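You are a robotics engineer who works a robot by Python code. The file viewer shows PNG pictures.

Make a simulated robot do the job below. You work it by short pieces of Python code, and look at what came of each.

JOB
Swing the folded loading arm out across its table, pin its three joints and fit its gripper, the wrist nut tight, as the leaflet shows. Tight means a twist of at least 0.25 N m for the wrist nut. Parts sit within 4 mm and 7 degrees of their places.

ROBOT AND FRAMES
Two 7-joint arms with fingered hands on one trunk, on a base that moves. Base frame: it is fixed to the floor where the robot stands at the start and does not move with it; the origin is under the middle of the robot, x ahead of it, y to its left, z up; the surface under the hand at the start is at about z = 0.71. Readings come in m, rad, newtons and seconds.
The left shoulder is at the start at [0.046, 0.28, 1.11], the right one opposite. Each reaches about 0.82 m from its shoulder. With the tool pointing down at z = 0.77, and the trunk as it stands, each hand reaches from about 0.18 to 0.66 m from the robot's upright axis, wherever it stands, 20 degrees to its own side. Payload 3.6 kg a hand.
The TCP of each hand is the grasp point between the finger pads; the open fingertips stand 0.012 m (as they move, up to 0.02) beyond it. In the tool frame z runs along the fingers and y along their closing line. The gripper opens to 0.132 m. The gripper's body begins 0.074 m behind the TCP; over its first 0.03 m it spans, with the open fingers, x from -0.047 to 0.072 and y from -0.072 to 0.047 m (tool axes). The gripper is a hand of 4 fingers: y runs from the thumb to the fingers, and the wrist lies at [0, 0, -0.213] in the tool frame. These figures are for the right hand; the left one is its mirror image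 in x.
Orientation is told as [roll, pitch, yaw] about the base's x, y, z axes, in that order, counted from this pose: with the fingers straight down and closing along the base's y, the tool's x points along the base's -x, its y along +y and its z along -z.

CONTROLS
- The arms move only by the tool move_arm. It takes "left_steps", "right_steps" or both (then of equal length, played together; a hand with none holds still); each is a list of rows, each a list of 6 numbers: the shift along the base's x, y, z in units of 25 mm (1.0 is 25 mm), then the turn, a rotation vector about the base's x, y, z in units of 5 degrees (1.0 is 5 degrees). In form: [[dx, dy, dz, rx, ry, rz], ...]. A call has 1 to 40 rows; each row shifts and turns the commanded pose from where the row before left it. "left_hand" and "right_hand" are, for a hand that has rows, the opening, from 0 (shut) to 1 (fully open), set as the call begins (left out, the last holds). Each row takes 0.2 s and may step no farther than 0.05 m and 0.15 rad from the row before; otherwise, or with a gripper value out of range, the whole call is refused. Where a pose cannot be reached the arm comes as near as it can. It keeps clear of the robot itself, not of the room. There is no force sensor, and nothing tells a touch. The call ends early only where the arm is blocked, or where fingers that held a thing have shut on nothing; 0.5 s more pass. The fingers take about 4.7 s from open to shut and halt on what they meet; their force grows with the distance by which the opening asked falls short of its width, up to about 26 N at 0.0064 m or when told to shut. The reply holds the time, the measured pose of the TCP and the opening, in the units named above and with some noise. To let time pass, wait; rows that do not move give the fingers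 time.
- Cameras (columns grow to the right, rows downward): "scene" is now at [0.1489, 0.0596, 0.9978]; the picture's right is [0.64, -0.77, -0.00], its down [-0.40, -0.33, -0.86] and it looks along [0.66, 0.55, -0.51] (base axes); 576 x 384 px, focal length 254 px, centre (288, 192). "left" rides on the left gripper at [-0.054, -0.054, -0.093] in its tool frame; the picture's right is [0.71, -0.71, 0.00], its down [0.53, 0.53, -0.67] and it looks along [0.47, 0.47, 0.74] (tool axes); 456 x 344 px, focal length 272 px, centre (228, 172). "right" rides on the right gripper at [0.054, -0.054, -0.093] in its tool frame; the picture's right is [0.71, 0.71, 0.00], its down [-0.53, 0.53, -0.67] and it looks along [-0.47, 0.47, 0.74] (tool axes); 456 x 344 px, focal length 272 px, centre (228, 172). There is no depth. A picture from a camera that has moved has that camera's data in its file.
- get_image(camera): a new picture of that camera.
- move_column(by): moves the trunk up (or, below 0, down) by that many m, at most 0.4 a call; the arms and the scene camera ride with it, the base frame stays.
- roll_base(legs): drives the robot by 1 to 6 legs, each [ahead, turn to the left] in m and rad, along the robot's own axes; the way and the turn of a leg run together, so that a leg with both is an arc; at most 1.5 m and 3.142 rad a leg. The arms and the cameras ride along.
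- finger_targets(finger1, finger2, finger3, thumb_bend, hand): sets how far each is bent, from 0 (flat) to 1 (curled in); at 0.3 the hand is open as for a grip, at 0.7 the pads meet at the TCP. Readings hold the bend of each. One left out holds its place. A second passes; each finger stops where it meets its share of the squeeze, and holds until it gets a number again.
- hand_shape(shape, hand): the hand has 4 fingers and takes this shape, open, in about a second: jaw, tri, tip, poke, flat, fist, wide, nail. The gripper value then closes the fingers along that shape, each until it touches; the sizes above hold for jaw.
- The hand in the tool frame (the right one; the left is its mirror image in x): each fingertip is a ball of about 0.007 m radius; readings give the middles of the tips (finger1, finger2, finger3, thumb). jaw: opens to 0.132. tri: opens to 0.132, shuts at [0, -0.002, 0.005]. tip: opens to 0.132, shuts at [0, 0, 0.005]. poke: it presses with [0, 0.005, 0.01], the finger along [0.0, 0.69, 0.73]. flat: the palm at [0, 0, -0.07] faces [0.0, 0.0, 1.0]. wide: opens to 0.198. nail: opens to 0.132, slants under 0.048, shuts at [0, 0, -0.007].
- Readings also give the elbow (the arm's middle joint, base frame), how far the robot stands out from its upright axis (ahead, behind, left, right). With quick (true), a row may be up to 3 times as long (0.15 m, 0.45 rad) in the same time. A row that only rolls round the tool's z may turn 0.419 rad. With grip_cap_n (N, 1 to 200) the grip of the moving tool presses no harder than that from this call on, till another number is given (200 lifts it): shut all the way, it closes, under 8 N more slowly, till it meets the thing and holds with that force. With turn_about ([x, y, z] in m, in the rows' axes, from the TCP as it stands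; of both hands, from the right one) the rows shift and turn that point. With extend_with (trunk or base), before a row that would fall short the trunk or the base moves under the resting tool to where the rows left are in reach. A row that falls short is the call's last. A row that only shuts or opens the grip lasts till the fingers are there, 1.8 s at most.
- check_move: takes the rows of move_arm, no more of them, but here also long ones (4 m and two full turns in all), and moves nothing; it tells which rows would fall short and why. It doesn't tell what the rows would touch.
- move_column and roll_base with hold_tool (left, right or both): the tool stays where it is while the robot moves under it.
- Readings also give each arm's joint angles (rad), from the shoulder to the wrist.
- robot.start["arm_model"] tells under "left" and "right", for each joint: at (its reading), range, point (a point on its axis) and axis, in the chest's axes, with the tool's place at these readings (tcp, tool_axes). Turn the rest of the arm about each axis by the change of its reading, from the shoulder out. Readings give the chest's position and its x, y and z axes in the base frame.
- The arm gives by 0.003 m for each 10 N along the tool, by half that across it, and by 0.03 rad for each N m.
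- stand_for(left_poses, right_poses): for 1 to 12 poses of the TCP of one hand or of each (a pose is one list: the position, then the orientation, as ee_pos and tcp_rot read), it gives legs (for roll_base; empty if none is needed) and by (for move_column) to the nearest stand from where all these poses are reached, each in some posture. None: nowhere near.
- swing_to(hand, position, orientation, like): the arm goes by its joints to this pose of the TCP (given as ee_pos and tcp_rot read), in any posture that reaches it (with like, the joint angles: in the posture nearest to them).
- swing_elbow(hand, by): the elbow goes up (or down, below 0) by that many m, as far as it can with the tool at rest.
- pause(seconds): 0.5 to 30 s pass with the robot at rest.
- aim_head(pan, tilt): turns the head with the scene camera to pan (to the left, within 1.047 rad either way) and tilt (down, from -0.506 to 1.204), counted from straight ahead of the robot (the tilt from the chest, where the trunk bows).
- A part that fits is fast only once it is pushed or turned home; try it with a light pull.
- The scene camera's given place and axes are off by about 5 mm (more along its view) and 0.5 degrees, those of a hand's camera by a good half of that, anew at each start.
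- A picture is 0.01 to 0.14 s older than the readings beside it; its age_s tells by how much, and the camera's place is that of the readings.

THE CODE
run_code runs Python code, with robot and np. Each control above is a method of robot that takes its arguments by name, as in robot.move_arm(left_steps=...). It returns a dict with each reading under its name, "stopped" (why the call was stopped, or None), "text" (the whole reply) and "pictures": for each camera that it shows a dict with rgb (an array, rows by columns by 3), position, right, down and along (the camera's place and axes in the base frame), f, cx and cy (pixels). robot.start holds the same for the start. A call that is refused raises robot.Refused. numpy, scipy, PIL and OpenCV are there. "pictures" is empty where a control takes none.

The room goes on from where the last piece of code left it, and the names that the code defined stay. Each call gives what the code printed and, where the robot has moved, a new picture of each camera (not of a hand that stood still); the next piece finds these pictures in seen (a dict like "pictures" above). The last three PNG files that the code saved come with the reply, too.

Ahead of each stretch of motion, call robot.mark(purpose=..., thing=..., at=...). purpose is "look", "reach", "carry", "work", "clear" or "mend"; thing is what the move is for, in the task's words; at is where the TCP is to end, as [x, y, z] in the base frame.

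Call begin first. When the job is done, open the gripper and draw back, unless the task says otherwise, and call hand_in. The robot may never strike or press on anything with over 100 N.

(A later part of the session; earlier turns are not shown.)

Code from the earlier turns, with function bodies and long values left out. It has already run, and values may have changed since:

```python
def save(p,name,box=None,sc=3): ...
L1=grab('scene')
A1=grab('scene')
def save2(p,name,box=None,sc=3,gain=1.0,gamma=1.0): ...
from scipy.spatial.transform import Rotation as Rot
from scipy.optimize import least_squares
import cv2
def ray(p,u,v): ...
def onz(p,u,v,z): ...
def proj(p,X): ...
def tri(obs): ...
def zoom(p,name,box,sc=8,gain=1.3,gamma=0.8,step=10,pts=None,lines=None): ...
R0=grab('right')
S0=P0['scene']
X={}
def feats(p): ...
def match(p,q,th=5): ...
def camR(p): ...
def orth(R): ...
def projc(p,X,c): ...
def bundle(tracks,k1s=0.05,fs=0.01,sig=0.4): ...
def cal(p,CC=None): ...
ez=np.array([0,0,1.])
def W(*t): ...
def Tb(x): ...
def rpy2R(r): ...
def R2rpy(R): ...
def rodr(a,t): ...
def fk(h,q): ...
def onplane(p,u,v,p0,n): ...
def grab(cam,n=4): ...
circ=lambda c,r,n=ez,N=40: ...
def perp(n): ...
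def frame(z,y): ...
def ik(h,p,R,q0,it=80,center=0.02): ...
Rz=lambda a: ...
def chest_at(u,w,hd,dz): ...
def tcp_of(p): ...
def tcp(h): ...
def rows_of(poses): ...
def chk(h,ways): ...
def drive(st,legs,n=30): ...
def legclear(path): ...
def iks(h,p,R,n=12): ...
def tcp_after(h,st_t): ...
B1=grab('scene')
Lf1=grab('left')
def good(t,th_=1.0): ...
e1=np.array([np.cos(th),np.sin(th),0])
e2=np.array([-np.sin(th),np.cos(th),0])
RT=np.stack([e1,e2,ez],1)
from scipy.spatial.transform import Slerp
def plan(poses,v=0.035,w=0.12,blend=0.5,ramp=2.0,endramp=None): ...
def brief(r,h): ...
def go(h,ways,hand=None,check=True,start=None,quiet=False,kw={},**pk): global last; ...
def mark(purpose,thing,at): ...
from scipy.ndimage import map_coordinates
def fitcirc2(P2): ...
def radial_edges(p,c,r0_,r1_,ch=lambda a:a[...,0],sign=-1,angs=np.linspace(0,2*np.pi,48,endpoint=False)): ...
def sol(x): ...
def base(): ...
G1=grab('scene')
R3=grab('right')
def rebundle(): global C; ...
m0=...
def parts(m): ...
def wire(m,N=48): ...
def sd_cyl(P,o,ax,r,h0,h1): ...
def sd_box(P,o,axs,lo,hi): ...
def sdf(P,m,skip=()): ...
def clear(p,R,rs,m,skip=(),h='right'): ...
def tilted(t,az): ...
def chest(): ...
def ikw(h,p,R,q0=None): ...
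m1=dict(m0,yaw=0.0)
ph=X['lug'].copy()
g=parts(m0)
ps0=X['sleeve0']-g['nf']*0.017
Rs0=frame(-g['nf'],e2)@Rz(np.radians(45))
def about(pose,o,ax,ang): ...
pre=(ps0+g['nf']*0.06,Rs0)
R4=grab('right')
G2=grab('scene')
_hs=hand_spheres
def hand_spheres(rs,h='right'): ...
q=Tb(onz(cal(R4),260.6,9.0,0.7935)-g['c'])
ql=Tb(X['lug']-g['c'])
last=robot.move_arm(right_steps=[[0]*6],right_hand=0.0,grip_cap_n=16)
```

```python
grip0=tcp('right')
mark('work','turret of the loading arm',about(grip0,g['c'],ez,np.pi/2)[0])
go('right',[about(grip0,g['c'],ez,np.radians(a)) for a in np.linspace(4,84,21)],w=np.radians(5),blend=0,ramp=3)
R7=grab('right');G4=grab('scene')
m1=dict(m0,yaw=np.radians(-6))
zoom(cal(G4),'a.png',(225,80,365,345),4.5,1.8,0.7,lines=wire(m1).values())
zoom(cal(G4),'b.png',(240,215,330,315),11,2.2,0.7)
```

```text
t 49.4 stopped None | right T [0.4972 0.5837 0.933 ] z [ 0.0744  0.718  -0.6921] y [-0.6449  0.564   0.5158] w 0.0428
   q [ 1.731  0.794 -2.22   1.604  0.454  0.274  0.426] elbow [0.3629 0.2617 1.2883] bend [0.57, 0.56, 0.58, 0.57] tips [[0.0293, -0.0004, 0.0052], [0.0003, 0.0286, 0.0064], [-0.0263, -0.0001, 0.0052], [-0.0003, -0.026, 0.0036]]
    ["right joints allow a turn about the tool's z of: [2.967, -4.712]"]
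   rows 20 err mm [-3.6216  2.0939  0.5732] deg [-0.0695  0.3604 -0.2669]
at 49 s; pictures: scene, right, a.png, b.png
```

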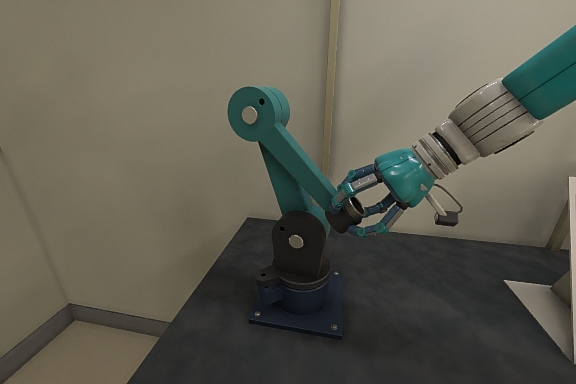

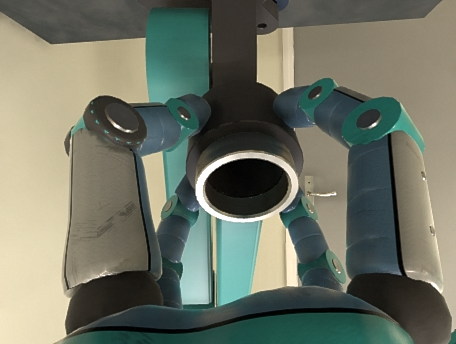

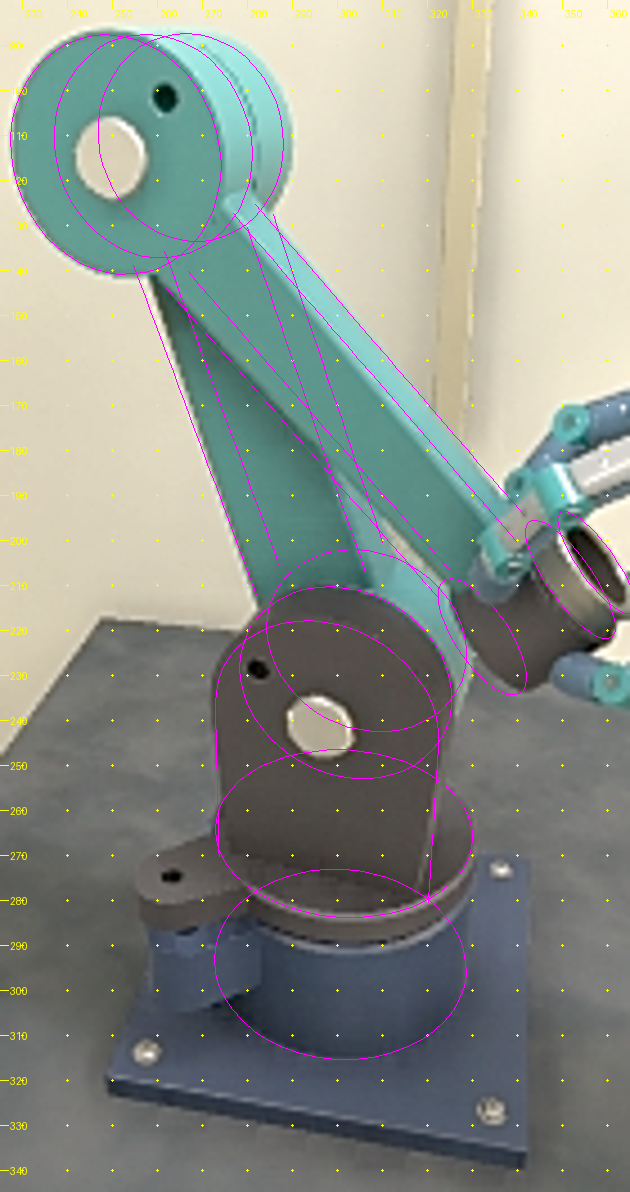

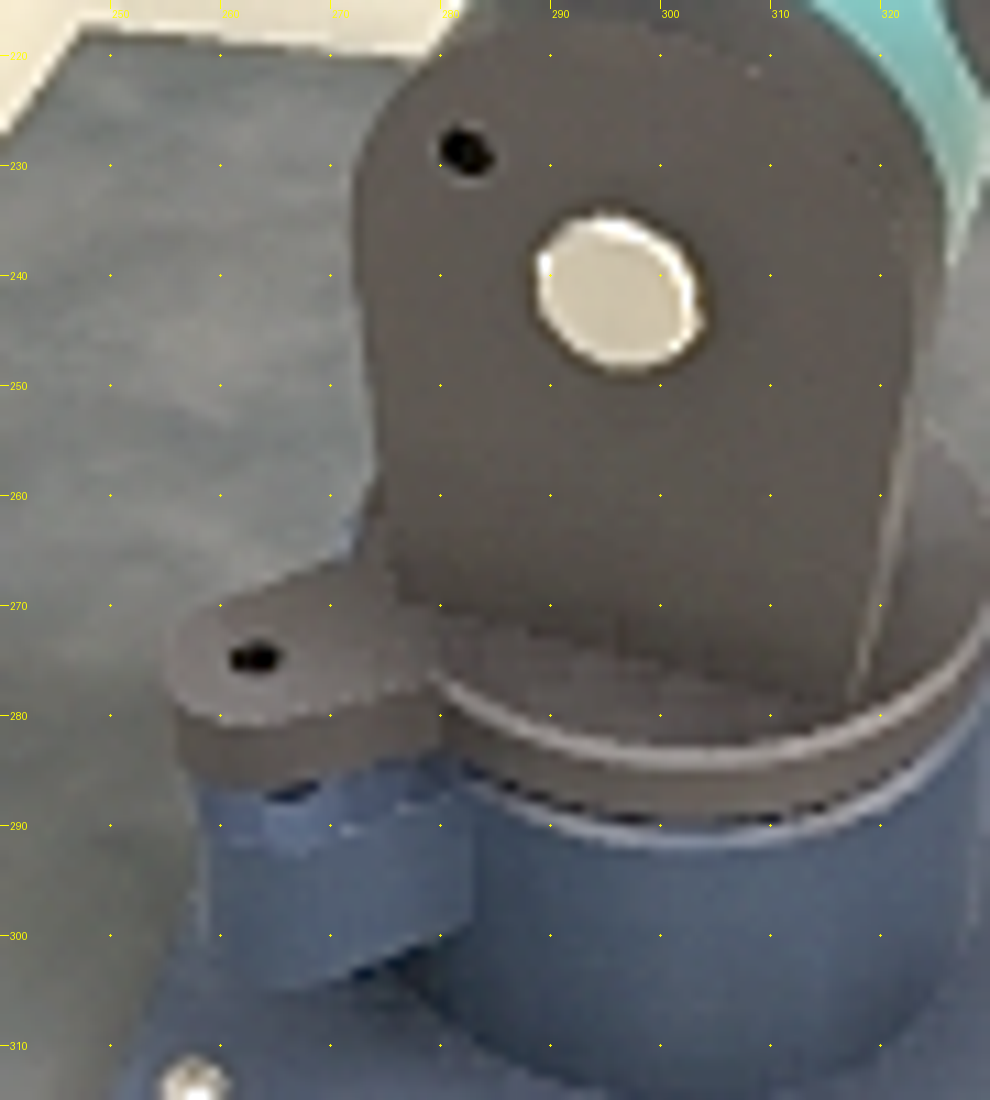

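```python
def blob(p,u,v,r=5,dark=True,ch=None):
    a=p['rgb'].astype(float);gI=a.mean(2) if ch is None else ch(a)
    for it in range(3):
        uu,vv=np.meshgrid(np.arange(-r,r+.01,.125)+u,np.arange(-r,r+.01,.125)+v)
        I=map_coordinates(gI,[vv-.5,uu-.5],order=3)
        if not dark:I=-I
        rr_=np.hypot(uu-u,vv-v);bg=np.median(I[(rr_>r*.8)&(rr_<r)]);lo=np.percentile(I[rr_<r*.6],5)
        mk=(I<(bg+lo)/2)&(rr_<r)
        from scipy.ndimage import label,binary_fill_holes
        lb,n=label(mk);k=np.argmax([(lb==i+1).sum()/(1+rr_[lb==i+1].mean()) for i in range(n)])+1;mk=binary_fill_holes(lb==k)
        u,v=uu[mk].mean(),vv[mk].mean()
    ev=np.linalg.eigvalsh(np.cov(uu[mk],vv[mk]))
    return float(u),float(v),np.round(4*np.sqrt(ev),2)
print(proj(cal(G2),X['lug']),blob(G2,*proj(cal(G2),X['lug'])[0],4),blob(G1,217.8,277.6,4),blob(R3,167.1,145.3,4))
hu=blob(G4,263.2,274.8,4);hr=blob(R7,264.5,26,8);print(hu,hr)
H,e=tri([(cal(G4),*hu[:2]),(cal(R7),*hr[:2])]);print(Tb(H),e)
def polar(x):
    q=Tb(x-g['c']);return round(np.hypot(*q[:2]),4),round(np.degrees(np.arctan2(q[1],q[0])),2)
print(polar(H),polar(X['lug']),polar(onz(cal(G2),*blob(G2,*proj(cal(G2),X['lug'])[0],4)[:2],X['lug'][2])))
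for z in [0.792,0.793,0.794,0.795]:print(z,polar(onz(cal(G4),*hu[:2],z)),polar(onz(cal(R7),*hr[:2],z)))
zoom(R7,'a.png',(235,0,305,50),14,2,0.7)
```

```text
[[265.8795 285.4376]] (266.2564844827529, 285.7791043541297, array([2.97, 4.5 ])) (218.15847810470453, 277.8431191450059, array([2.54, 4.71])) (167.2318312062861, 145.52861142845535, array([2.78, 4.55]))
(263.28996369547156, 274.85415262245255, array([2.67, 4.69])) (262.1963053883567, 25.764301649996696, array([4.36, 9.27]))
[0.483  0.7232 0.7947] [array([0. , 0.1]), array([-0.1,  0.2])]
(np.float64(0.0796), np.float64(127.35)) (np.float64(0.0804), np.float64(135.82)) (np.float64(0.0802), np.float64(136.63))
0.792 (np.float64(0.0786), np.float64(125.02)) (np.float64(0.0834), np.float64(125.56))
0.793 (np.float64(0.079), np.float64(125.82)) (np.float64(0.0819), np.float64(126.26))
0.794 (np.float64(0.0793), np.float64(126.62)) (np.float64(0.0805), np.float64(126.98))
0.795 (np.float64(0.0797), np.float64(127.41)) (np.float64(0.0791), np.float64(127.72))
at 49 s; pictures: a.png
```

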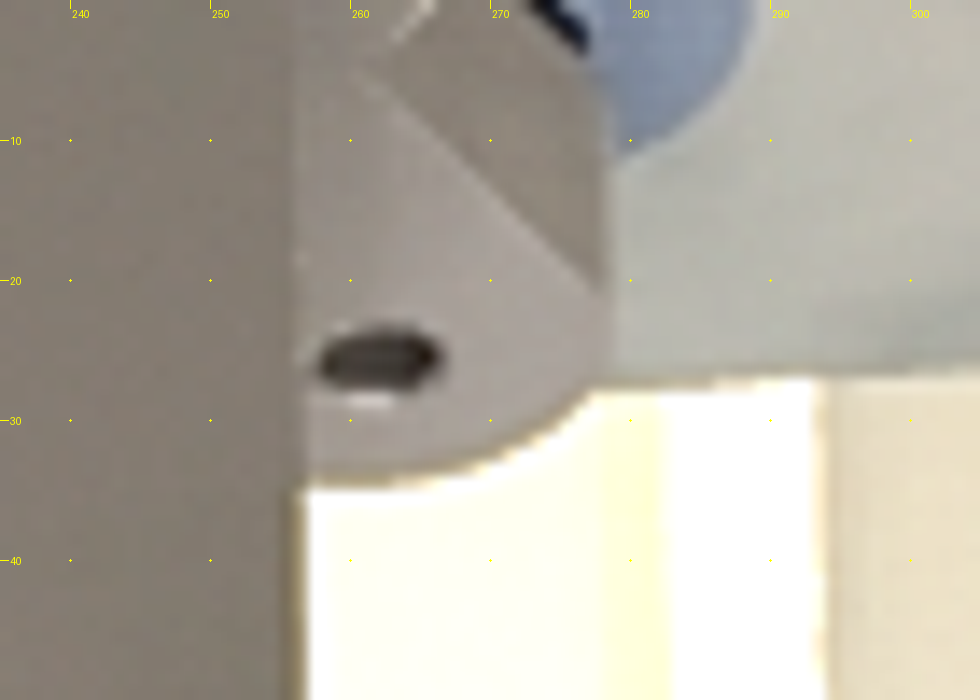

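```python
st_=about(grip0,g['c'],ez,np.radians(84))
go('right',[about(grip0,g['c'],ez,np.radians(a)) for a in [88,92]],start=st_,w=np.radians(3),blend=0,ramp=1.5)
R8=grab('right');G5=grab('scene',8)
def lugpose(Gp,Rp,guess):
    hu=blob(Gp,*proj(cal(Gp),guess)[0],4);hr=blob(Rp,*proj(cal(Rp),guess)[0],7)
    H,e=tri([(cal(Gp),*hu[:2]),(cal(Rp),*hr[:2])]);print(hu,hr,Tb(H),e,polar(H),polar(onz(cal(Gp),*hu[:2],0.7945)))
    return H
H=lugpose(G5,R8,X['lug']+[0,0,0.0155])
zoom(R8,'a.png',(235,0,305,50),14,2,0.7,lines=[circ(X['lug'],0.0165),circ(H,0.0165)])
zoom(cal(G5),'b.png',(245,260,295,315),18,2.2,0.7)
```

```text
t 50.9 stopped None | right T [0.5087 0.5794 0.9333] z [-0.0285  0.7232 -0.69  ] y [-0.7194  0.4644  0.5165] w 0.0429
   q [ 1.731  0.738 -2.271  1.442  0.386  0.499  0.428] elbow [0.3677 0.2763 1.28  ] bend [0.57, 0.56, 0.58, 0.57] tips [[0.0293, -0.0004, 0.0052], [0.0003, 0.0286, 0.0064], [-0.0263, -0.0001, 0.0052], [-0.0003, -0.026, 0.0036]]
    ["right joints allow a turn about the tool's z of: [2.793, -4.363]"]
   rows 5 err mm [-3.2709  1.2824  0.9167] deg [ 0.0456  0.2939 -0.0347]
(265.98570681901765, 278.75613874514744, array([3.02, 4.71])) (263.2535858236078, 25.57426922975757, array([4.63, 9.36])) [0.4738 0.7154 0.7953] [array([-0., -0.]), array([ 0. , -0.1])] (np.float64(0.0799), np.float64(136.02)) (np.float64(0.0796), np.float64(135.54))
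at 51 s; pictures: scene, right, a.png, b.png
```

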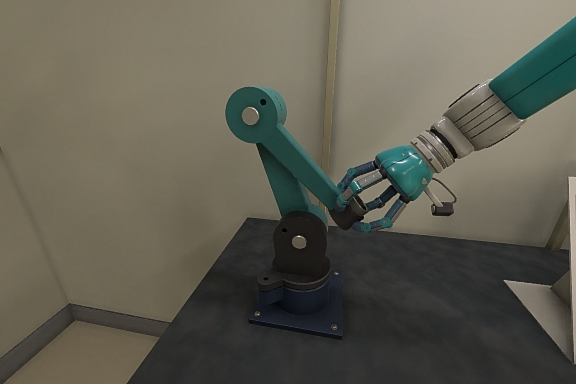

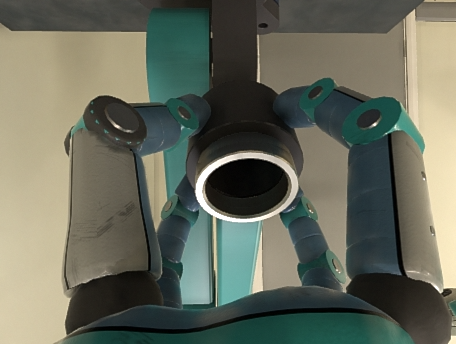

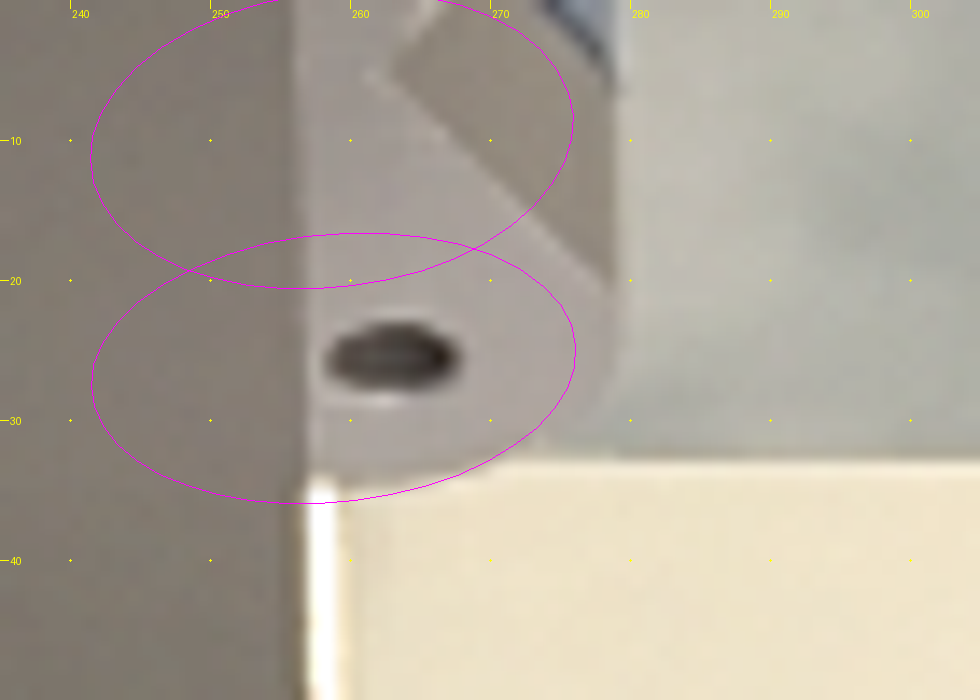

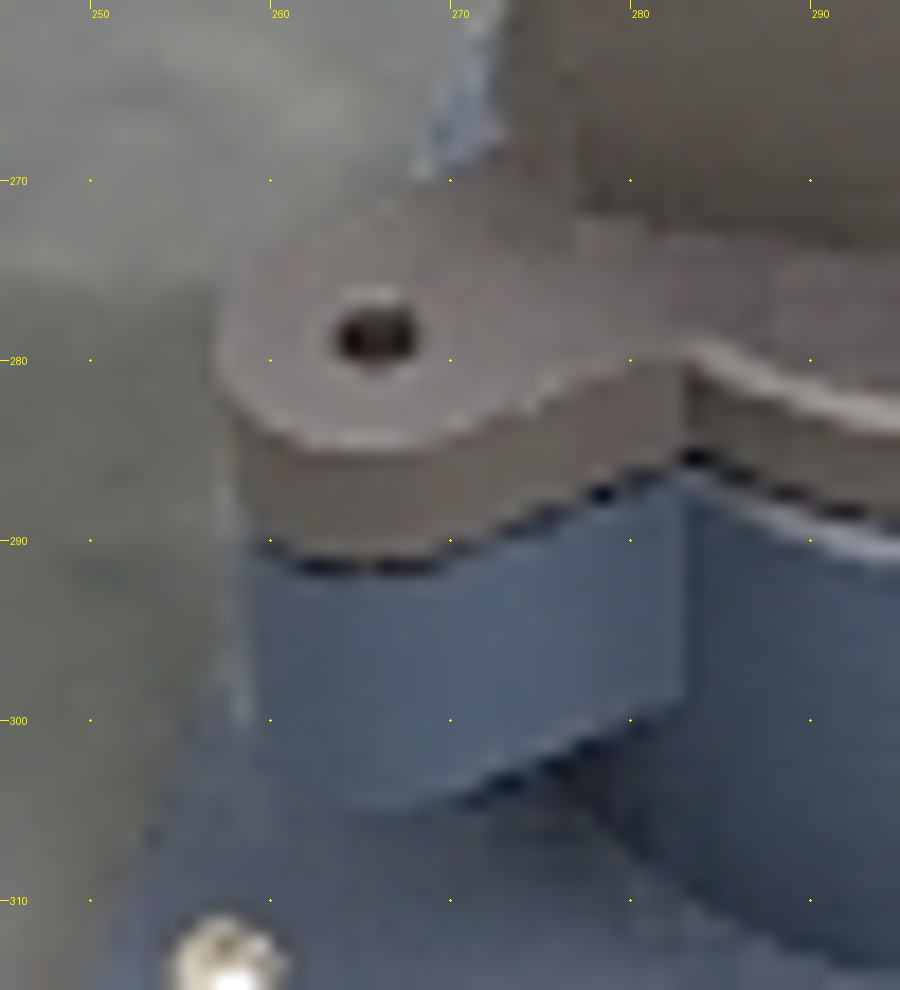

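```python
m1=dict(m0,yaw=np.radians(0.3),zd=0.085);g=parts(m1)
p_,R_=tcp('right')
mark('clear','wrist sleeve of the loading arm',p_+g['nf']*0.06)
last=robot.move_arm(right_steps=[[0]*6],right_hand=0.52);brief(last,'right')
TILT=28
Rp1=tilted(TILT,-25);pp1=X['pin1'].copy();pp1[2]=0.7775;pp1=pp1-Rp1[:,2]*0.005
mark('reach','pin for the turret',pp1)
p_,R_=tcp('right')
pre=(pp1+[0,0,0.03]-Rp1[:,2]*0.02,Rp1)
go('right',[(p_+g['nf']*0.06,R_),(W(0.43,0.36,0.93),Slerp([0,1],Rot.from_matrix([R_,Rp1]))(0.6).as_matrix()),pre],v=0.04,w=0.13,blend=0.8)
R9=grab('right');G6=grab('scene',8)
print(blob(G6,266,278.7,4))
zoom(cal(R9),'a.png',(130,0,350,200),5,1.0,1.0,lines=[circ(X[k],0.0104) for k in ['pin1','pin2','pin3']])
```

```text
t 52.4 stopped None | right T [0.513  0.5792 0.9339] z [-0.024   0.7224 -0.691 ] y [-0.7242  0.4639  0.5102] w 0.068
   q [ 1.73   0.738 -2.271  1.433  0.382  0.503  0.424] elbow [0.3668 0.2788 1.2845] bend [0.49, 0.49, 0.5, 0.49] tips [[0.0408, 0.0006, 0.0052], [0.0001, 0.0415, 0.0045], [-0.0397, -0.0002, 0.0058], [0.0007, -0.0408, 0.0057]]
    ["right joints allow a turn about the tool's z of: [2.793, -4.363]"]
t 55.9 stopped None | right T [0.3789 0.2204 0.8267] z [ 0.4238 -0.1987 -0.8837] y [0.4249 0.9053 0.0002] w 0.068
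   q [ 1.281  1.414 -2.143  2.274  0.403 -1.051  0.747] elbow [0.2591 0.0745 1.2391] bend [0.49, 0.49, 0.5, 0.49] tips [[0.0408, 0.0006, 0.0052], [0.0001, 0.0415, 0.0045], [-0.0397, -0.0002, 0.0058], [0.0007, -0.0408, 0.0057]]
    ["right joints allow a turn about the tool's z of: [2.618, -4.014]"]
   rows 15 err mm [-1.7567 -3.737  -2.8883] deg [ 0.0494  0.0804 -0.1426]
(265.79304485750123, 278.5289301204242, array([2.89, 4.57]))
at 56 s; pictures: scene, right, a.png
```

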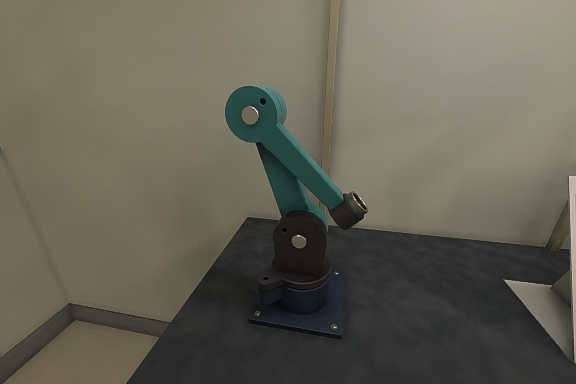

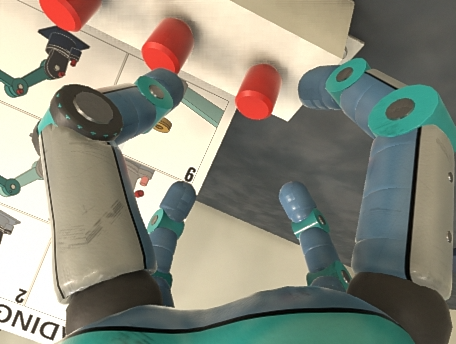

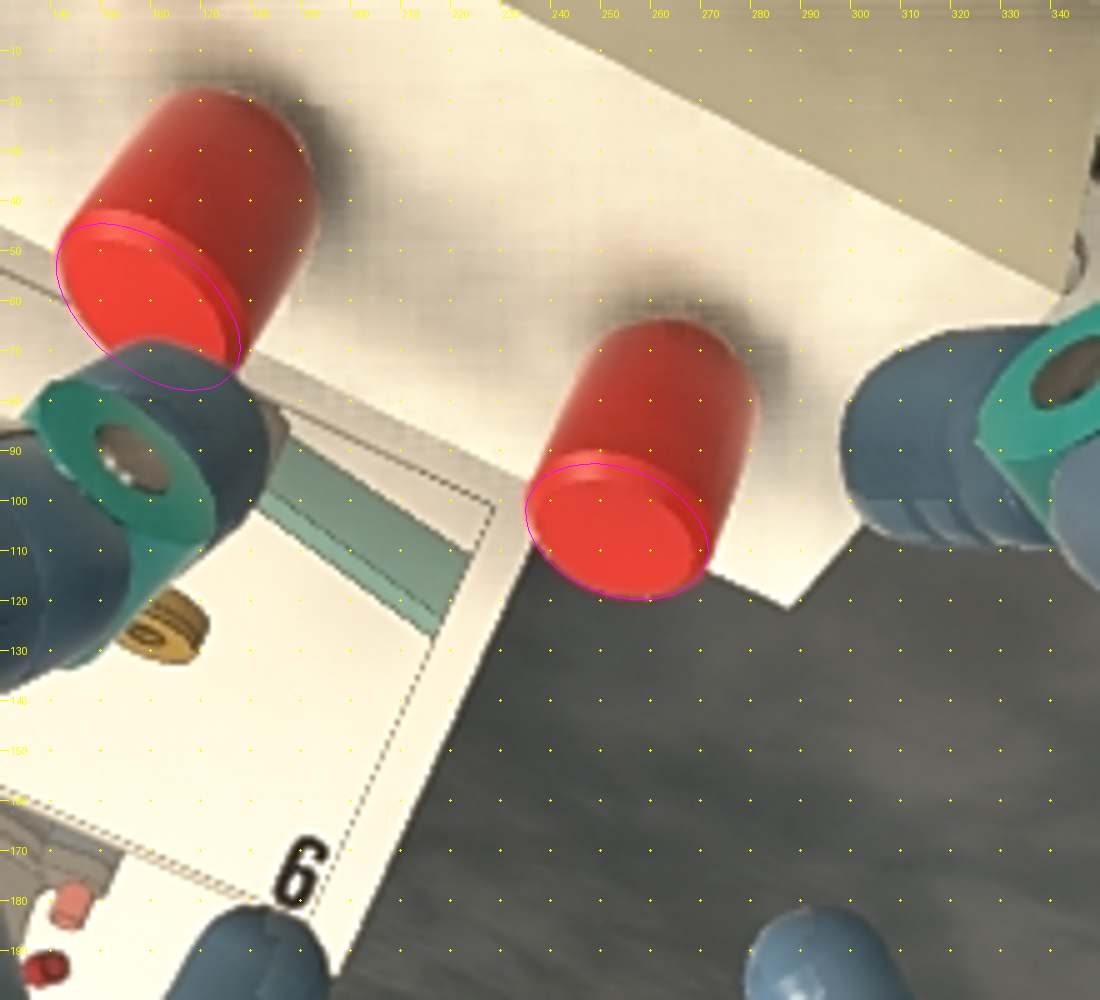

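```python
last=robot.finger_targets(hand='right',finger1=0.32,finger2=0.58,finger3=0.58,thumb_bend=0.58);brief(last,'right')
print(Tb(tcp('right')[0]-pre[0])*1000)
print(clear(pp1,Rp1,(0.07,0.027,0.027,0.027),m1))
R10=grab('right')
```

```text
t 57.2 stopped None | right T [0.3784 0.2214 0.8288] z [ 0.4263 -0.1972 -0.8828] y [0.4228 0.9062 0.0017] w 0.0522
   q [ 1.283  1.414 -2.143  2.272  0.405 -1.049  0.745] elbow [0.2612 0.0756 1.2368] bend [0.37, 0.57, 0.57, 0.58] tips [[0.0606, -0.0004, 0.0062], [-0.0002, 0.0278, 0.006], [-0.029, 0.0002, 0.0044], [0.0002, -0.0292, 0.0059]]
[-2.2953 -2.7001 -0.7326]
[(0.0085, 'rack', 1), (0.0266, 'table', 0), (0.0897, 'leaflet', 2)]
at 57 s; pictures: scene, right
```

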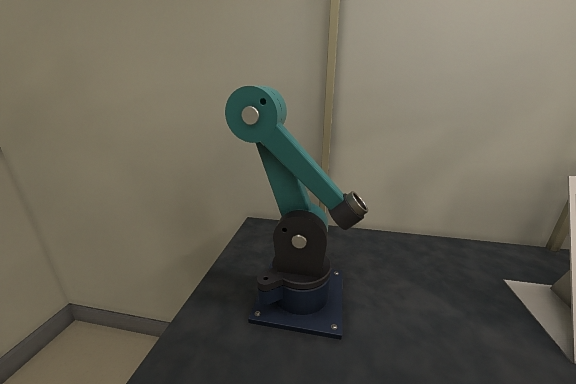

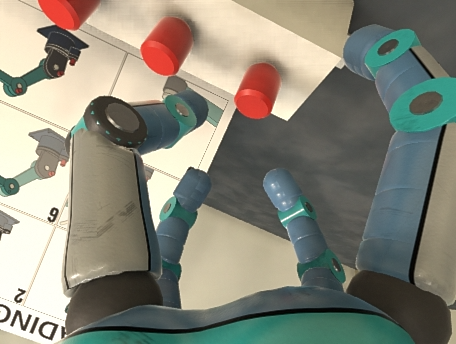

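```python
go('right',[(pp1+[0,0,0.018],Rp1),(pp1,Rp1)],v=0.015,ramp=1.5,endramp=3)
R11=grab('right');p_,R_=tcp('right')
print('pin top in tool',(X['pin1']-p_)@R_,'pinch level',(X['pin1']-[0,0,0.009]-p_)@R_)
zoom(cal(R11),'a.png',(150,60,330,230),6,1.0,1.0,lines=[circ(X[k],0.0104) for k in ['pin1','pin2','pin3']],pts=[p_+R_@t for t in last['right_fingertips']])
```

```text
t 58.9 stopped None | right T [0.3894 0.2214 0.7835] z [ 0.4266 -0.1983 -0.8824] y [0.4218 0.9067 0.0002] w 0.0598
   q [ 1.178  1.297 -2.112  2.126  0.356 -1.009  0.801] elbow [0.2771 0.089  1.2028] bend [0.32, 0.57, 0.57, 0.58] tips [[0.0697, 0.0003, 0.0061], [-0.0002, 0.0278, 0.006], [-0.029, 0.0002, 0.0044], [0.0002, -0.0292, 0.0059]]
    ["right joints allow a turn about the tool's z of: [4.363, -4.189]"]
   rows 6 err mm [0.2537 1.239  1.6202] deg [-0.0169 -0.061   0.0488]
pin top in tool [-0.0038 -0.0012 -0.0016] pinch level [ 0.0004 -0.0012  0.0064]
at 59 s; pictures: scene, right, a.png
```

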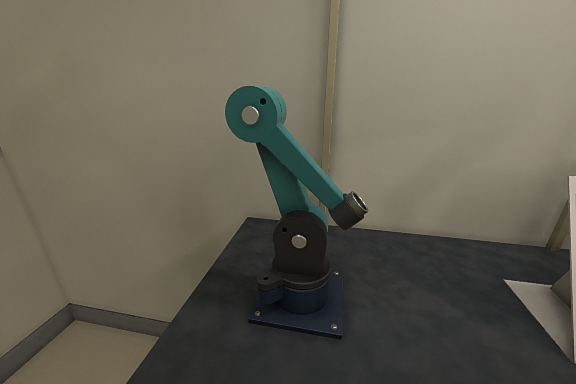

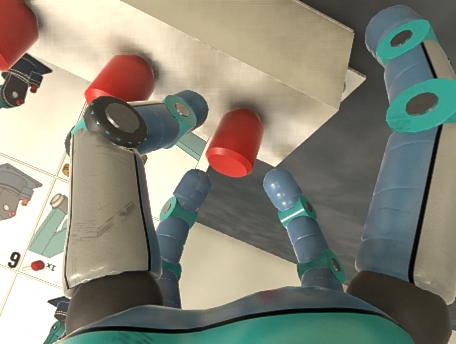

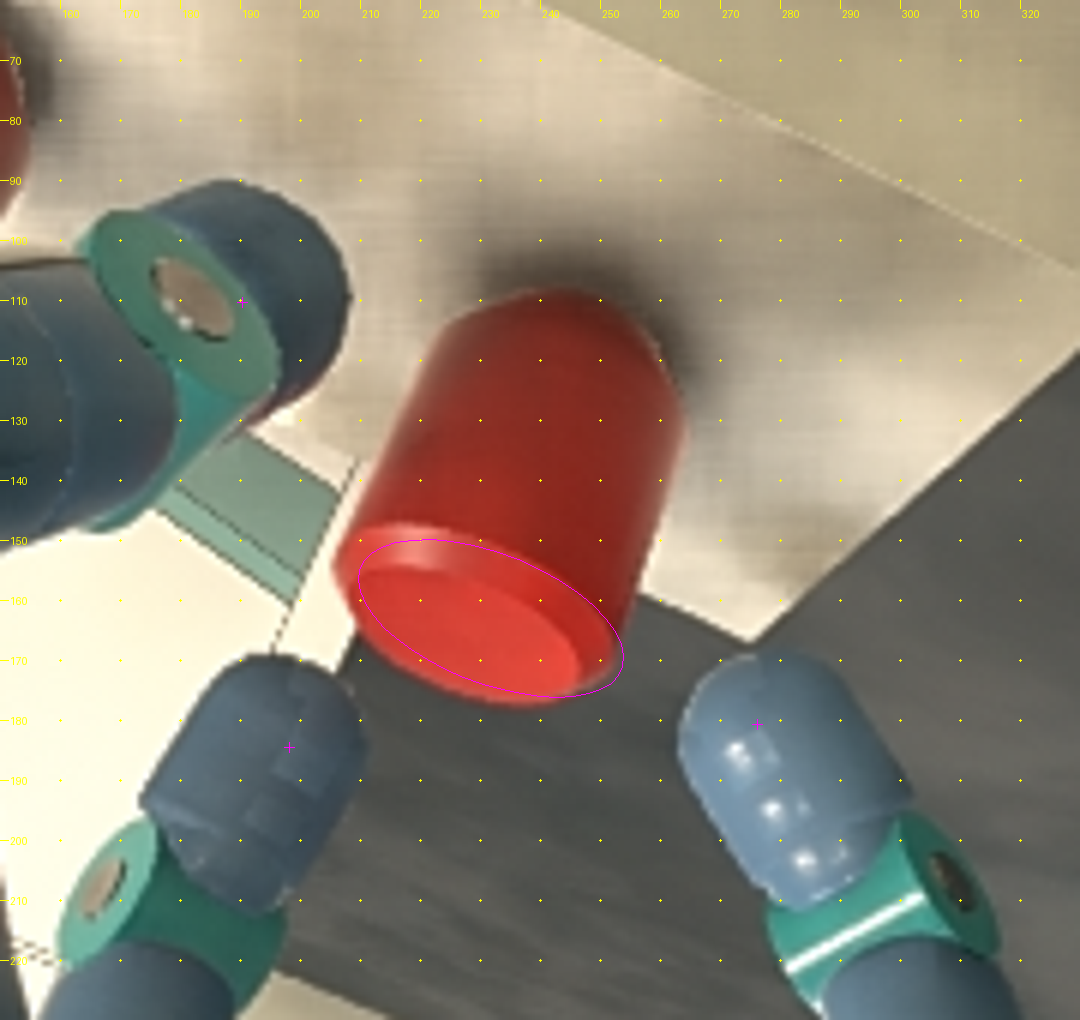

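```python
from scipy.spatial import ConvexHull
def red_contour(p,near,sc=4):
    a=p['rgb'].astype(np.float32);a=cv2.resize(a,None,fx=sc,fy=sc,interpolation=cv2.INTER_CUBIC)
    k=(a[...,0]-np.maximum(a[...,1],a[...,2]))/(a[...,0]+15)
    n,lb=cv2.connectedComponents((k>0.36).astype(np.uint8))
    best=None
    for i in range(1,n):
        ys,xs=np.nonzero(lb==i)
        if len(xs)<20*sc*sc:continue
        d=np.hypot(xs.mean()/sc-near[0],ys.mean()/sc-near[1])
        if best is None or d<best[0]:best=(d,i)
    cs_,_=cv2.findContours((lb==best[1]).astype(np.uint8),cv2.RETR_EXTERNAL,cv2.CHAIN_APPROX_NONE)
    c=max(cs_,key=len)[:,0,:].astype(float);return (c[::4]+0.5)/sc
def rings(o,ax,prof,N=36):
    t=np.linspace(0,2*np.pi,N,endpoint=False)[:,None];x=np.cross(ax,[0.3,0.5,0.1]);x/=np.linalg.norm(x);y=np.cross(ax,x)
    return np.concatenate([o+ax*h+r*(np.cos(t)*x+np.sin(t)*y) for h,r in prof])
def hulldist(Q,pts):
    eq=ConvexHull(Q).equations;return (pts@eq[:,:2].T+eq[:,2]).max(1)
def headprof(r,h,ch=0.0018): return [(0,r-ch),(ch,r),(h-ch,r),(h,r-ch)]
views=[(cal(p),red_contour(p,proj(cal(p),X['pin1']-[0,0,.012])[0])) for p in [R9,R10,R11,R0,B1,L1,Lf1]]
def fitv(vs):
    f=lambda x:np.concatenate([hulldist(proj(p,rings(x[:3],-ez,headprof(x[3],x[4]))),c) for p,c in vs])
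    s_=least_squares(f,np.r_[X['pin1'],0.0104,0.025],loss='soft_l1',f_scale=0.5,x_scale=1e-3,diff_step=1e-5);return s_
s_=fitv(views);print(Tb(s_.x[:3]),s_.x[3:],np.std(s_.fun))
s2=fitv(views[:3]);print(Tb(s2.x[:3]),s2.x[3:],np.std(s2.fun))
for x in (s_.x,s2.x):print('pinch level',(x[:3]-[0,0,0.010]-p_)@R_)
```

```text
[0.391  0.2187 0.7898] [0.01   0.0263] 1.4493996294806426
[0.3931 0.2189 0.7885] [0.0102 0.0271] 1.5917713438477732
pinch level [-0.0004 -0.0018  0.0045]
pinch level [-0.0015 -0.0008  0.0065]
at 59 s; pictures: none, as the robot has not moved
```

```python
last=robot.finger_targets(hand='right',finger2=0.78,thumb_bend=0.78);brief(last,'right')
R12=grab('right')
last=robot.pause(seconds=0.5);brief(last,'right')
R13=grab('right');p_,R_=tcp('right')
zoom(cal(R13),'a.png',(150,60,330,230),6,1.0,1.0,lines=[circ(s_.x[:3],0.0104)],pts=[p_+R_@t for t in last['right_fingertips']])
```

```text
t 60.2 stopped None | right T [0.3875 0.221  0.7841] z [ 0.4236 -0.2044 -0.8825] y [ 0.4265  0.9045 -0.0048] w 0.0554
   q [ 1.178  1.3   -2.115  2.128  0.358 -1.012  0.799] elbow [0.2758 0.0894 1.2047] bend [0.32, 0.63, 0.57, 0.69] tips [[0.0697, 0.0003, 0.0061], [0.0003, 0.0179, 0.0058], [-0.029, 0.0002, 0.0044], [-0.0001, -0.0112, 0.0073]]
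t 60.7 stopped None | right T [0.3874 0.2209 0.7841] z [ 0.4233 -0.205  -0.8825] y [ 0.4268  0.9043 -0.0053] w 0.0554
   q [ 1.178  1.3   -2.115  2.128  0.358 -1.012  0.799] elbow [0.2758 0.0894 1.2047] bend [0.32, 0.63, 0.57, 0.69] tips [[0.0697, 0.0003, 0.0061], [0.0003, 0.0179, 0.0058], [-0.029, 0.0002, 0.0044], [-0.0001, -0.0112, 0.0073]]
at 61 s; pictures: scene, right, a.png
```

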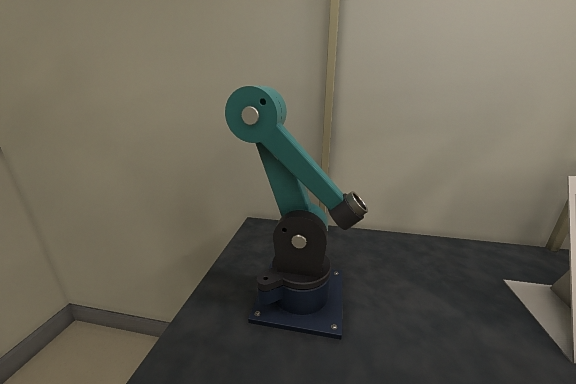

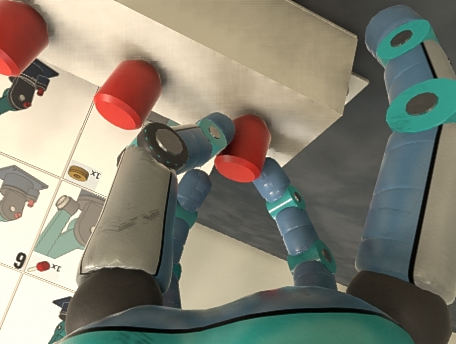

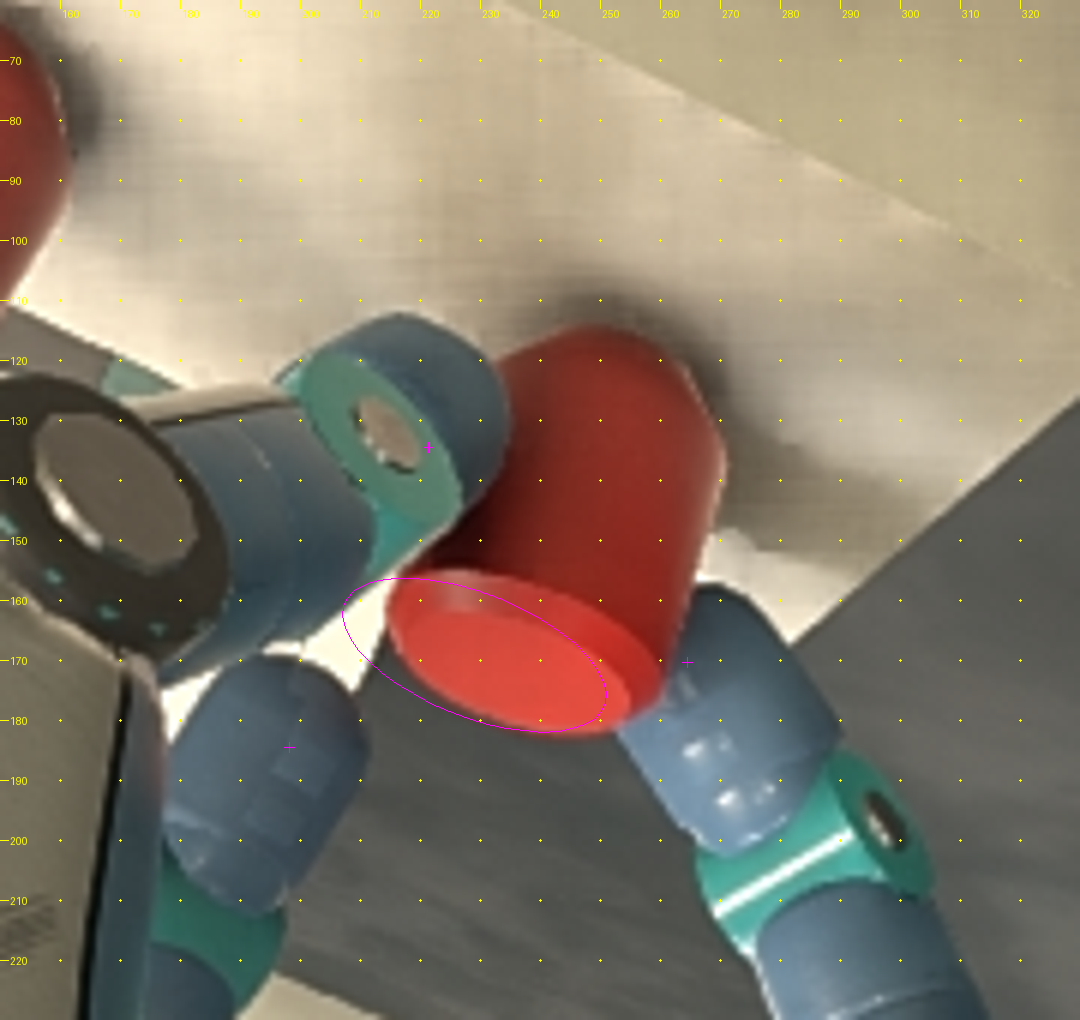

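```python
X['pin1']=s_.x[:3].copy()
mark('carry','pin for the turret',H+[0,0,0.02])
sh_=-R_[:,1]*0.003
go('right',[(p_+sh_+[0,0,0.01],R_),(p_+sh_+[0,0,0.065],R_)],v=0.012,ramp=2,blend=0.3)
R14=grab('right');p_,R_=tcp('right')
zoom(cal(R14),'a.png',(170,20,330,210),6,1.0,1.0)
```

```text
t 62.8 stopped None | right T [0.3884 0.2204 0.8479] z [ 0.4266 -0.197  -0.8827] y [0.4217 0.9067 0.0014] w 0.0551
   q [ 1.349  1.457 -2.145  2.288  0.476 -1.035  0.681] elbow [0.2552 0.0703 1.2535] bend [0.32, 0.61, 0.57, 0.7] tips [[0.0697, 0.0003, 0.0061], [-0.0008, 0.0207, 0.0066], [-0.029, 0.0002, 0.0044], [-0.0006, -0.0098, 0.0053]]
    ["right joints allow a turn about the tool's z of: [2.618, -3.84]"]
   rows 8 err mm [ 2.2634  2.2339 -1.1977] deg [ 0.3616 -0.1369  0.3234]
at 63 s; pictures: scene, right, a.png
```

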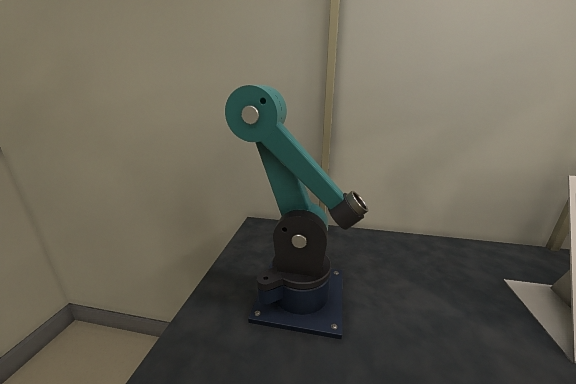

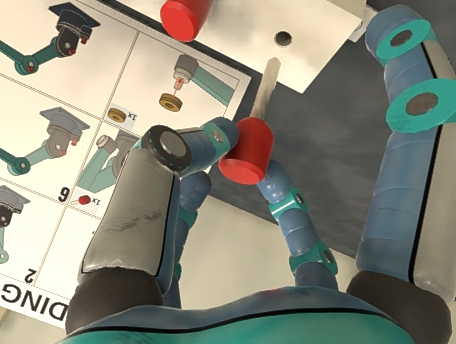

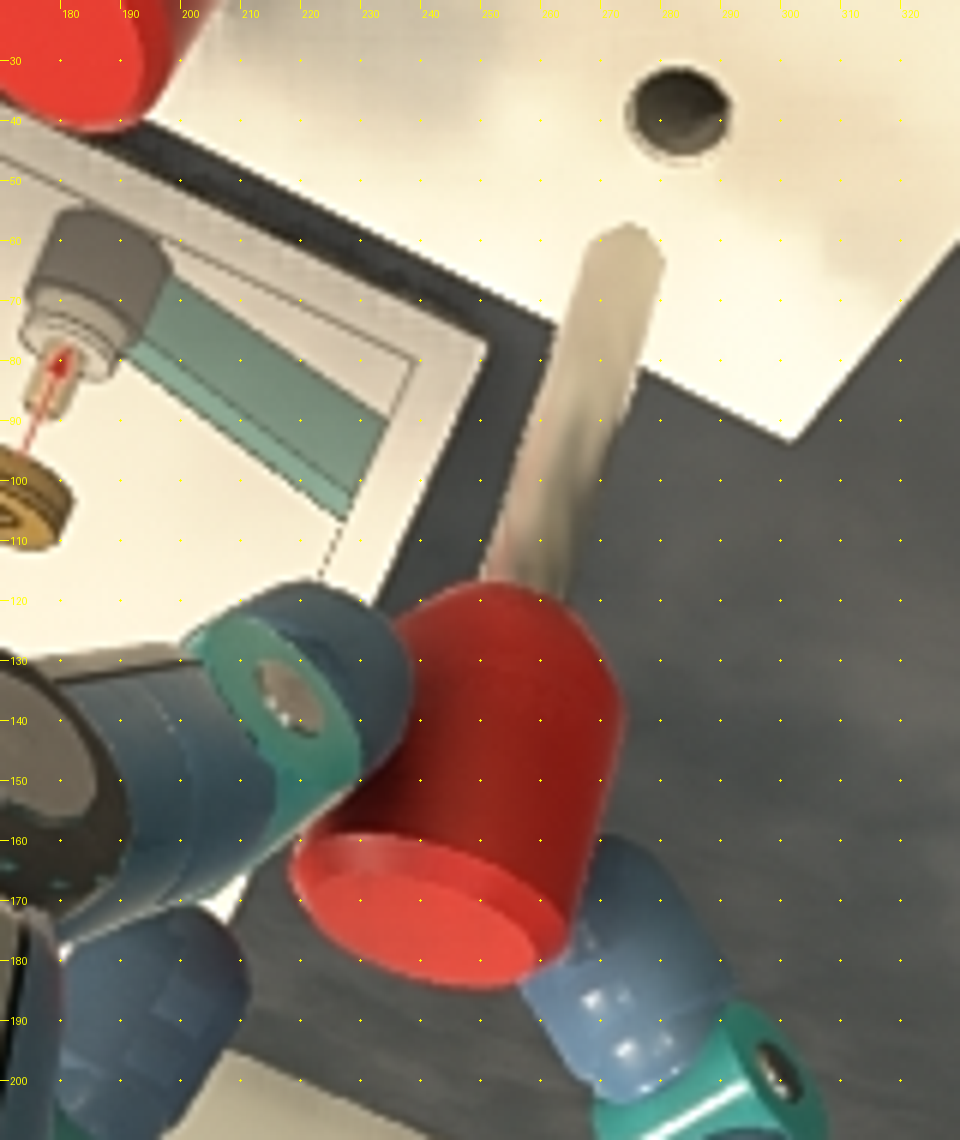

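```python
def toolcam(p):
    q=cal(p);pt,Rt=tcp_of(p);o=dict(q)
    o['position']=(q['position']-pt)@Rt
    for k in ['right','down','along']:o[k]=q[k]@Rt
    return o
HL=0.027
def axv(x): return np.array([x[0],x[1],np.sqrt(1-x[0]**2-x[1]**2)])
def fit_pin_tool(p,x0,shaft=None,SL=0.045):
    tc=toolcam(p);c=red_contour(p,proj(tc,np.array(x0[:3])+axv(x0[3:5])*0.013)[0])
    def f(x):
        ax=axv(x[3:5]);d=hulldist(proj(tc,rings(x[:3],ax,headprof(0.0101,HL))),c)
        d=np.where(d<-1.0,-1.0,d)
        if shaft is not None:d=np.r_[d,3*hulldist(proj(tc,rings(x[:3],ax,[(HL,x[5]),(HL+x[6]-.0015,x[5]),(HL+x[6],x[5]-.0015)])),np.array(shaft))]
        return d
    s_=least_squares(lambda x:hulldist(proj(tc,rings(x[:3],axv(x[3:5]),headprof(0.0101,HL))),c),x0[:5],loss='cauchy',f_scale=0.5,x_scale=[1e-3]*3+[.02]*2)
    s_=least_squares(f,np.r_[s_.x,[0.0039,SL] if shaft is not None else []],loss='soft_l1',f_scale=0.4,x_scale='jac')
    return s_.x,np.std(s_.fun)
x,e=fit_pin_tool(R14,[-0.005,0.005,-0.004,0.47,0],shaft=[(249.9,115.5),(255.5,98),(262.7,74),(266.8,62),(274.5,57.2),(280.7,63.3),(276.7,81),(264.2,118.5)]);print(x,e)
print('axis world',Tb(R_@axv(x[3:5])),'tip',Tb(p_+R_@(x[:3]+axv(x[3:5])*(HL+x[6]))),'rack hole',Tb(onz(cal(R14),283.2,39.5,0.761)))
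pinT=x
for az in [10,15,20,25,30]:
    Rh=tilted(TILT,az);out=[]
    for dz in [0,0.03,0.06]:
        ph=H+[0,0,dz]-Rh@(x[:3]+axv(x[3:5])*HL)
        out.append(clear(ph,Rh,(0.07,0.021,0.029,0.01 if dz else 0.022),m1,('pinhead','lug','base'))[0])
    print(az,out,ikw('right',ph-[0,0,.06],Rh))
```

```text
[ 0.0024 -0.0018 -0.011   0.1568  0.1739 -0.0038  0.0929] 0.6523320803366895
axis world [ 0.3626  0.0246 -0.9316] tip [0.4245 0.2248 0.7448] rack hole [0.3909 0.2202 0.761 ]
10 [(0.0036, 'cheek', 2), (0.0045, 'cheek', 2), (0.0063, 'cheek', 2)] (array([ 1.23,  0.11, -1.48,  1.13,  0.76, -1.19, -0.07]), np.float64(0.0), array([0.33, 0.43, 1.09]))
15 [(0.0059, 'cheek', 3), (0.0068, 'cheek', 2), (0.0086, 'cheek', 2)] (array([ 1.22,  0.14, -1.47,  1.16,  0.75, -1.16, -0.16]), np.float64(0.0), array([0.33, 0.42, 1.09]))
20 [(0.0039, 'cheek', 3), (0.0079, 'cheek', 3), (0.0079, 'cheek', 3)] (array([ 1.21,  0.16, -1.46,  1.19,  0.75, -1.12, -0.24]), np.float64(0.0), array([0.33, 0.41, 1.09]))
25 [(0.0019, 'cheek', 3), (0.0069, 'cheek', 3), (0.0069, 'cheek', 3)] (array([ 1.2 ,  0.19, -1.45,  1.21,  0.76, -1.09, -0.33]), np.float64(0.0), array([0.33, 0.4 , 1.09]))
30 [(-0.0009, 'cheek', 3), (0.0045, 'cheek', 3), (0.0045, 'cheek', 3)] (array([ 1.19,  0.21, -1.44,  1.23,  0.77, -1.05, -0.43]), np.float64(0.0), array([0.34, 0.39, 1.09]))
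at 63 s; pictures: none, as the robot has not moved
```

```python
top_t=np.array([-0.005,0.005,-0.0035]);ax_t=axv([0.47,0]);tip_t=top_t+ax_t*(HL+0.045)
Rh=tilted(TILT,17)
hov=(H+[0,0,0.02]-Rh@tip_t,Rh)
ways=[(W(0.385,0.45,0.885),tilted(TILT,0)),(W(0.40,0.70,0.89),Rh),(hov[0]+W(-0.02,0.008,0.003),Rh),hov]
ps=plan([tcp('right')]+ways,v=0.035,blend=0.7,endramp=4)
for p,R in ps[::1]:print(Tb(p),clear(p,R,(0.07,0.021,0.029,0.01),m1,('pinhead',))[0],round(min(v[0] for v in sdf((p+R@tip_t)[None],m1,('pinhead',)).values()),3))
assert min(clear(p,R,(0.07,0.021,0.029,0.01),m1,('pinhead',))[0][0] for p,R in ps)>0.003
go('right',ways,v=0.035,blend=0.7,endramp=4)
R15=grab('right');G7=grab('scene',8);p_,R_=tcp('right')
zoom(cal(R15),'a.png',(170,10,330,200),6,1.3,0.8,pts=[H,p_+R_@tip_t,p_+R_@top_t])
zoom(cal(G7),'b.png',(230,200,300,300),11,2,0.7,pts=[H,p_+R_@tip_t,p_+R_@top_t])
```

```text
[0.3884 0.2204 0.8479] (0.0483, 'rack', 0) 0.02
[0.3883 0.2285 0.8493] (0.0498, 'rack', 0) 0.022
[0.3879 0.253  0.8532] (0.0589, 'rack', 0) 0.027
[0.3874 0.2855 0.8585] (0.0788, 'rack', 0) 0.051
[0.3869 0.3181 0.8637] (0.1029, 'rack', 0) 0.082
[0.3865 0.3506 0.869 ] (0.1137, 'table', 0) 0.092
[0.386  0.3832 0.8742] (0.1189, 'table', 0) 0.098
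[0.3856 0.4157 0.8793] (0.1241, 'table', 0) 0.103
[0.3857 0.4484 0.8835] (0.1216, 'sleeve', 2) 0.107
[0.387  0.4812 0.8855] (0.0943, 'sleeve', 2) 0.109
[0.3888 0.5141 0.8863] (0.0714, 'sleeve', 2) 0.11
[0.3908 0.547  0.8869] (0.0568, 'sleeve', 2) 0.11
[0.3928 0.5799 0.8876] (0.0508, 'sleeve', 2) 0.101
[0.3948 0.6128 0.8883] (0.0507, 'sleeve', 2) 0.087
[0.3968 0.6457 0.8889] (0.0589, 'cheek', 2) 0.08
[0.401  0.6769 0.8893] (0.0559, 'cheek', 2) 0.07
[0.4154 0.7    0.8883] (0.0461, 'cheek', 2) 0.051
[0.4385 0.7099 0.886 ] (0.0277, 'cheek', 2) 0.031
[0.4574 0.7112 0.8838] (0.0148, 'cheek', 2) 0.023
[0.4688 0.7103 0.8823] (0.0106, 'cheek', 2) 0.021
[0.4726 0.7099 0.8818] (0.0093, 'cheek', 3) 0.021
t 67.3 stopped None | right T [0.4737 0.7083 0.8817] z [ 0.4473  0.1354 -0.8841] y [-0.2893  0.9572  0.0002] w 0.055
   q [ 1.58   0.241 -1.754  1.346  1.105 -1.028  0.003] elbow [0.3543 0.4224 1.2023] bend [0.32, 0.61, 0.57, 0.7] tips [[0.0697, 0.0003, 0.0061], [-0.0008, 0.0207, 0.0066], [-0.029, 0.0002, 0.0044], [-0.0006, -0.0098, 0.0053]]
    ["right joints allow a turn about the tool's z of: [3.84, -3.142]"]
   rows 20 err mm [ 1.0671 -1.5446 -0.1002] deg [-0.0283  0.1332 -0.1857]
at 67 s; pictures: scene, right, a.png, b.png
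```

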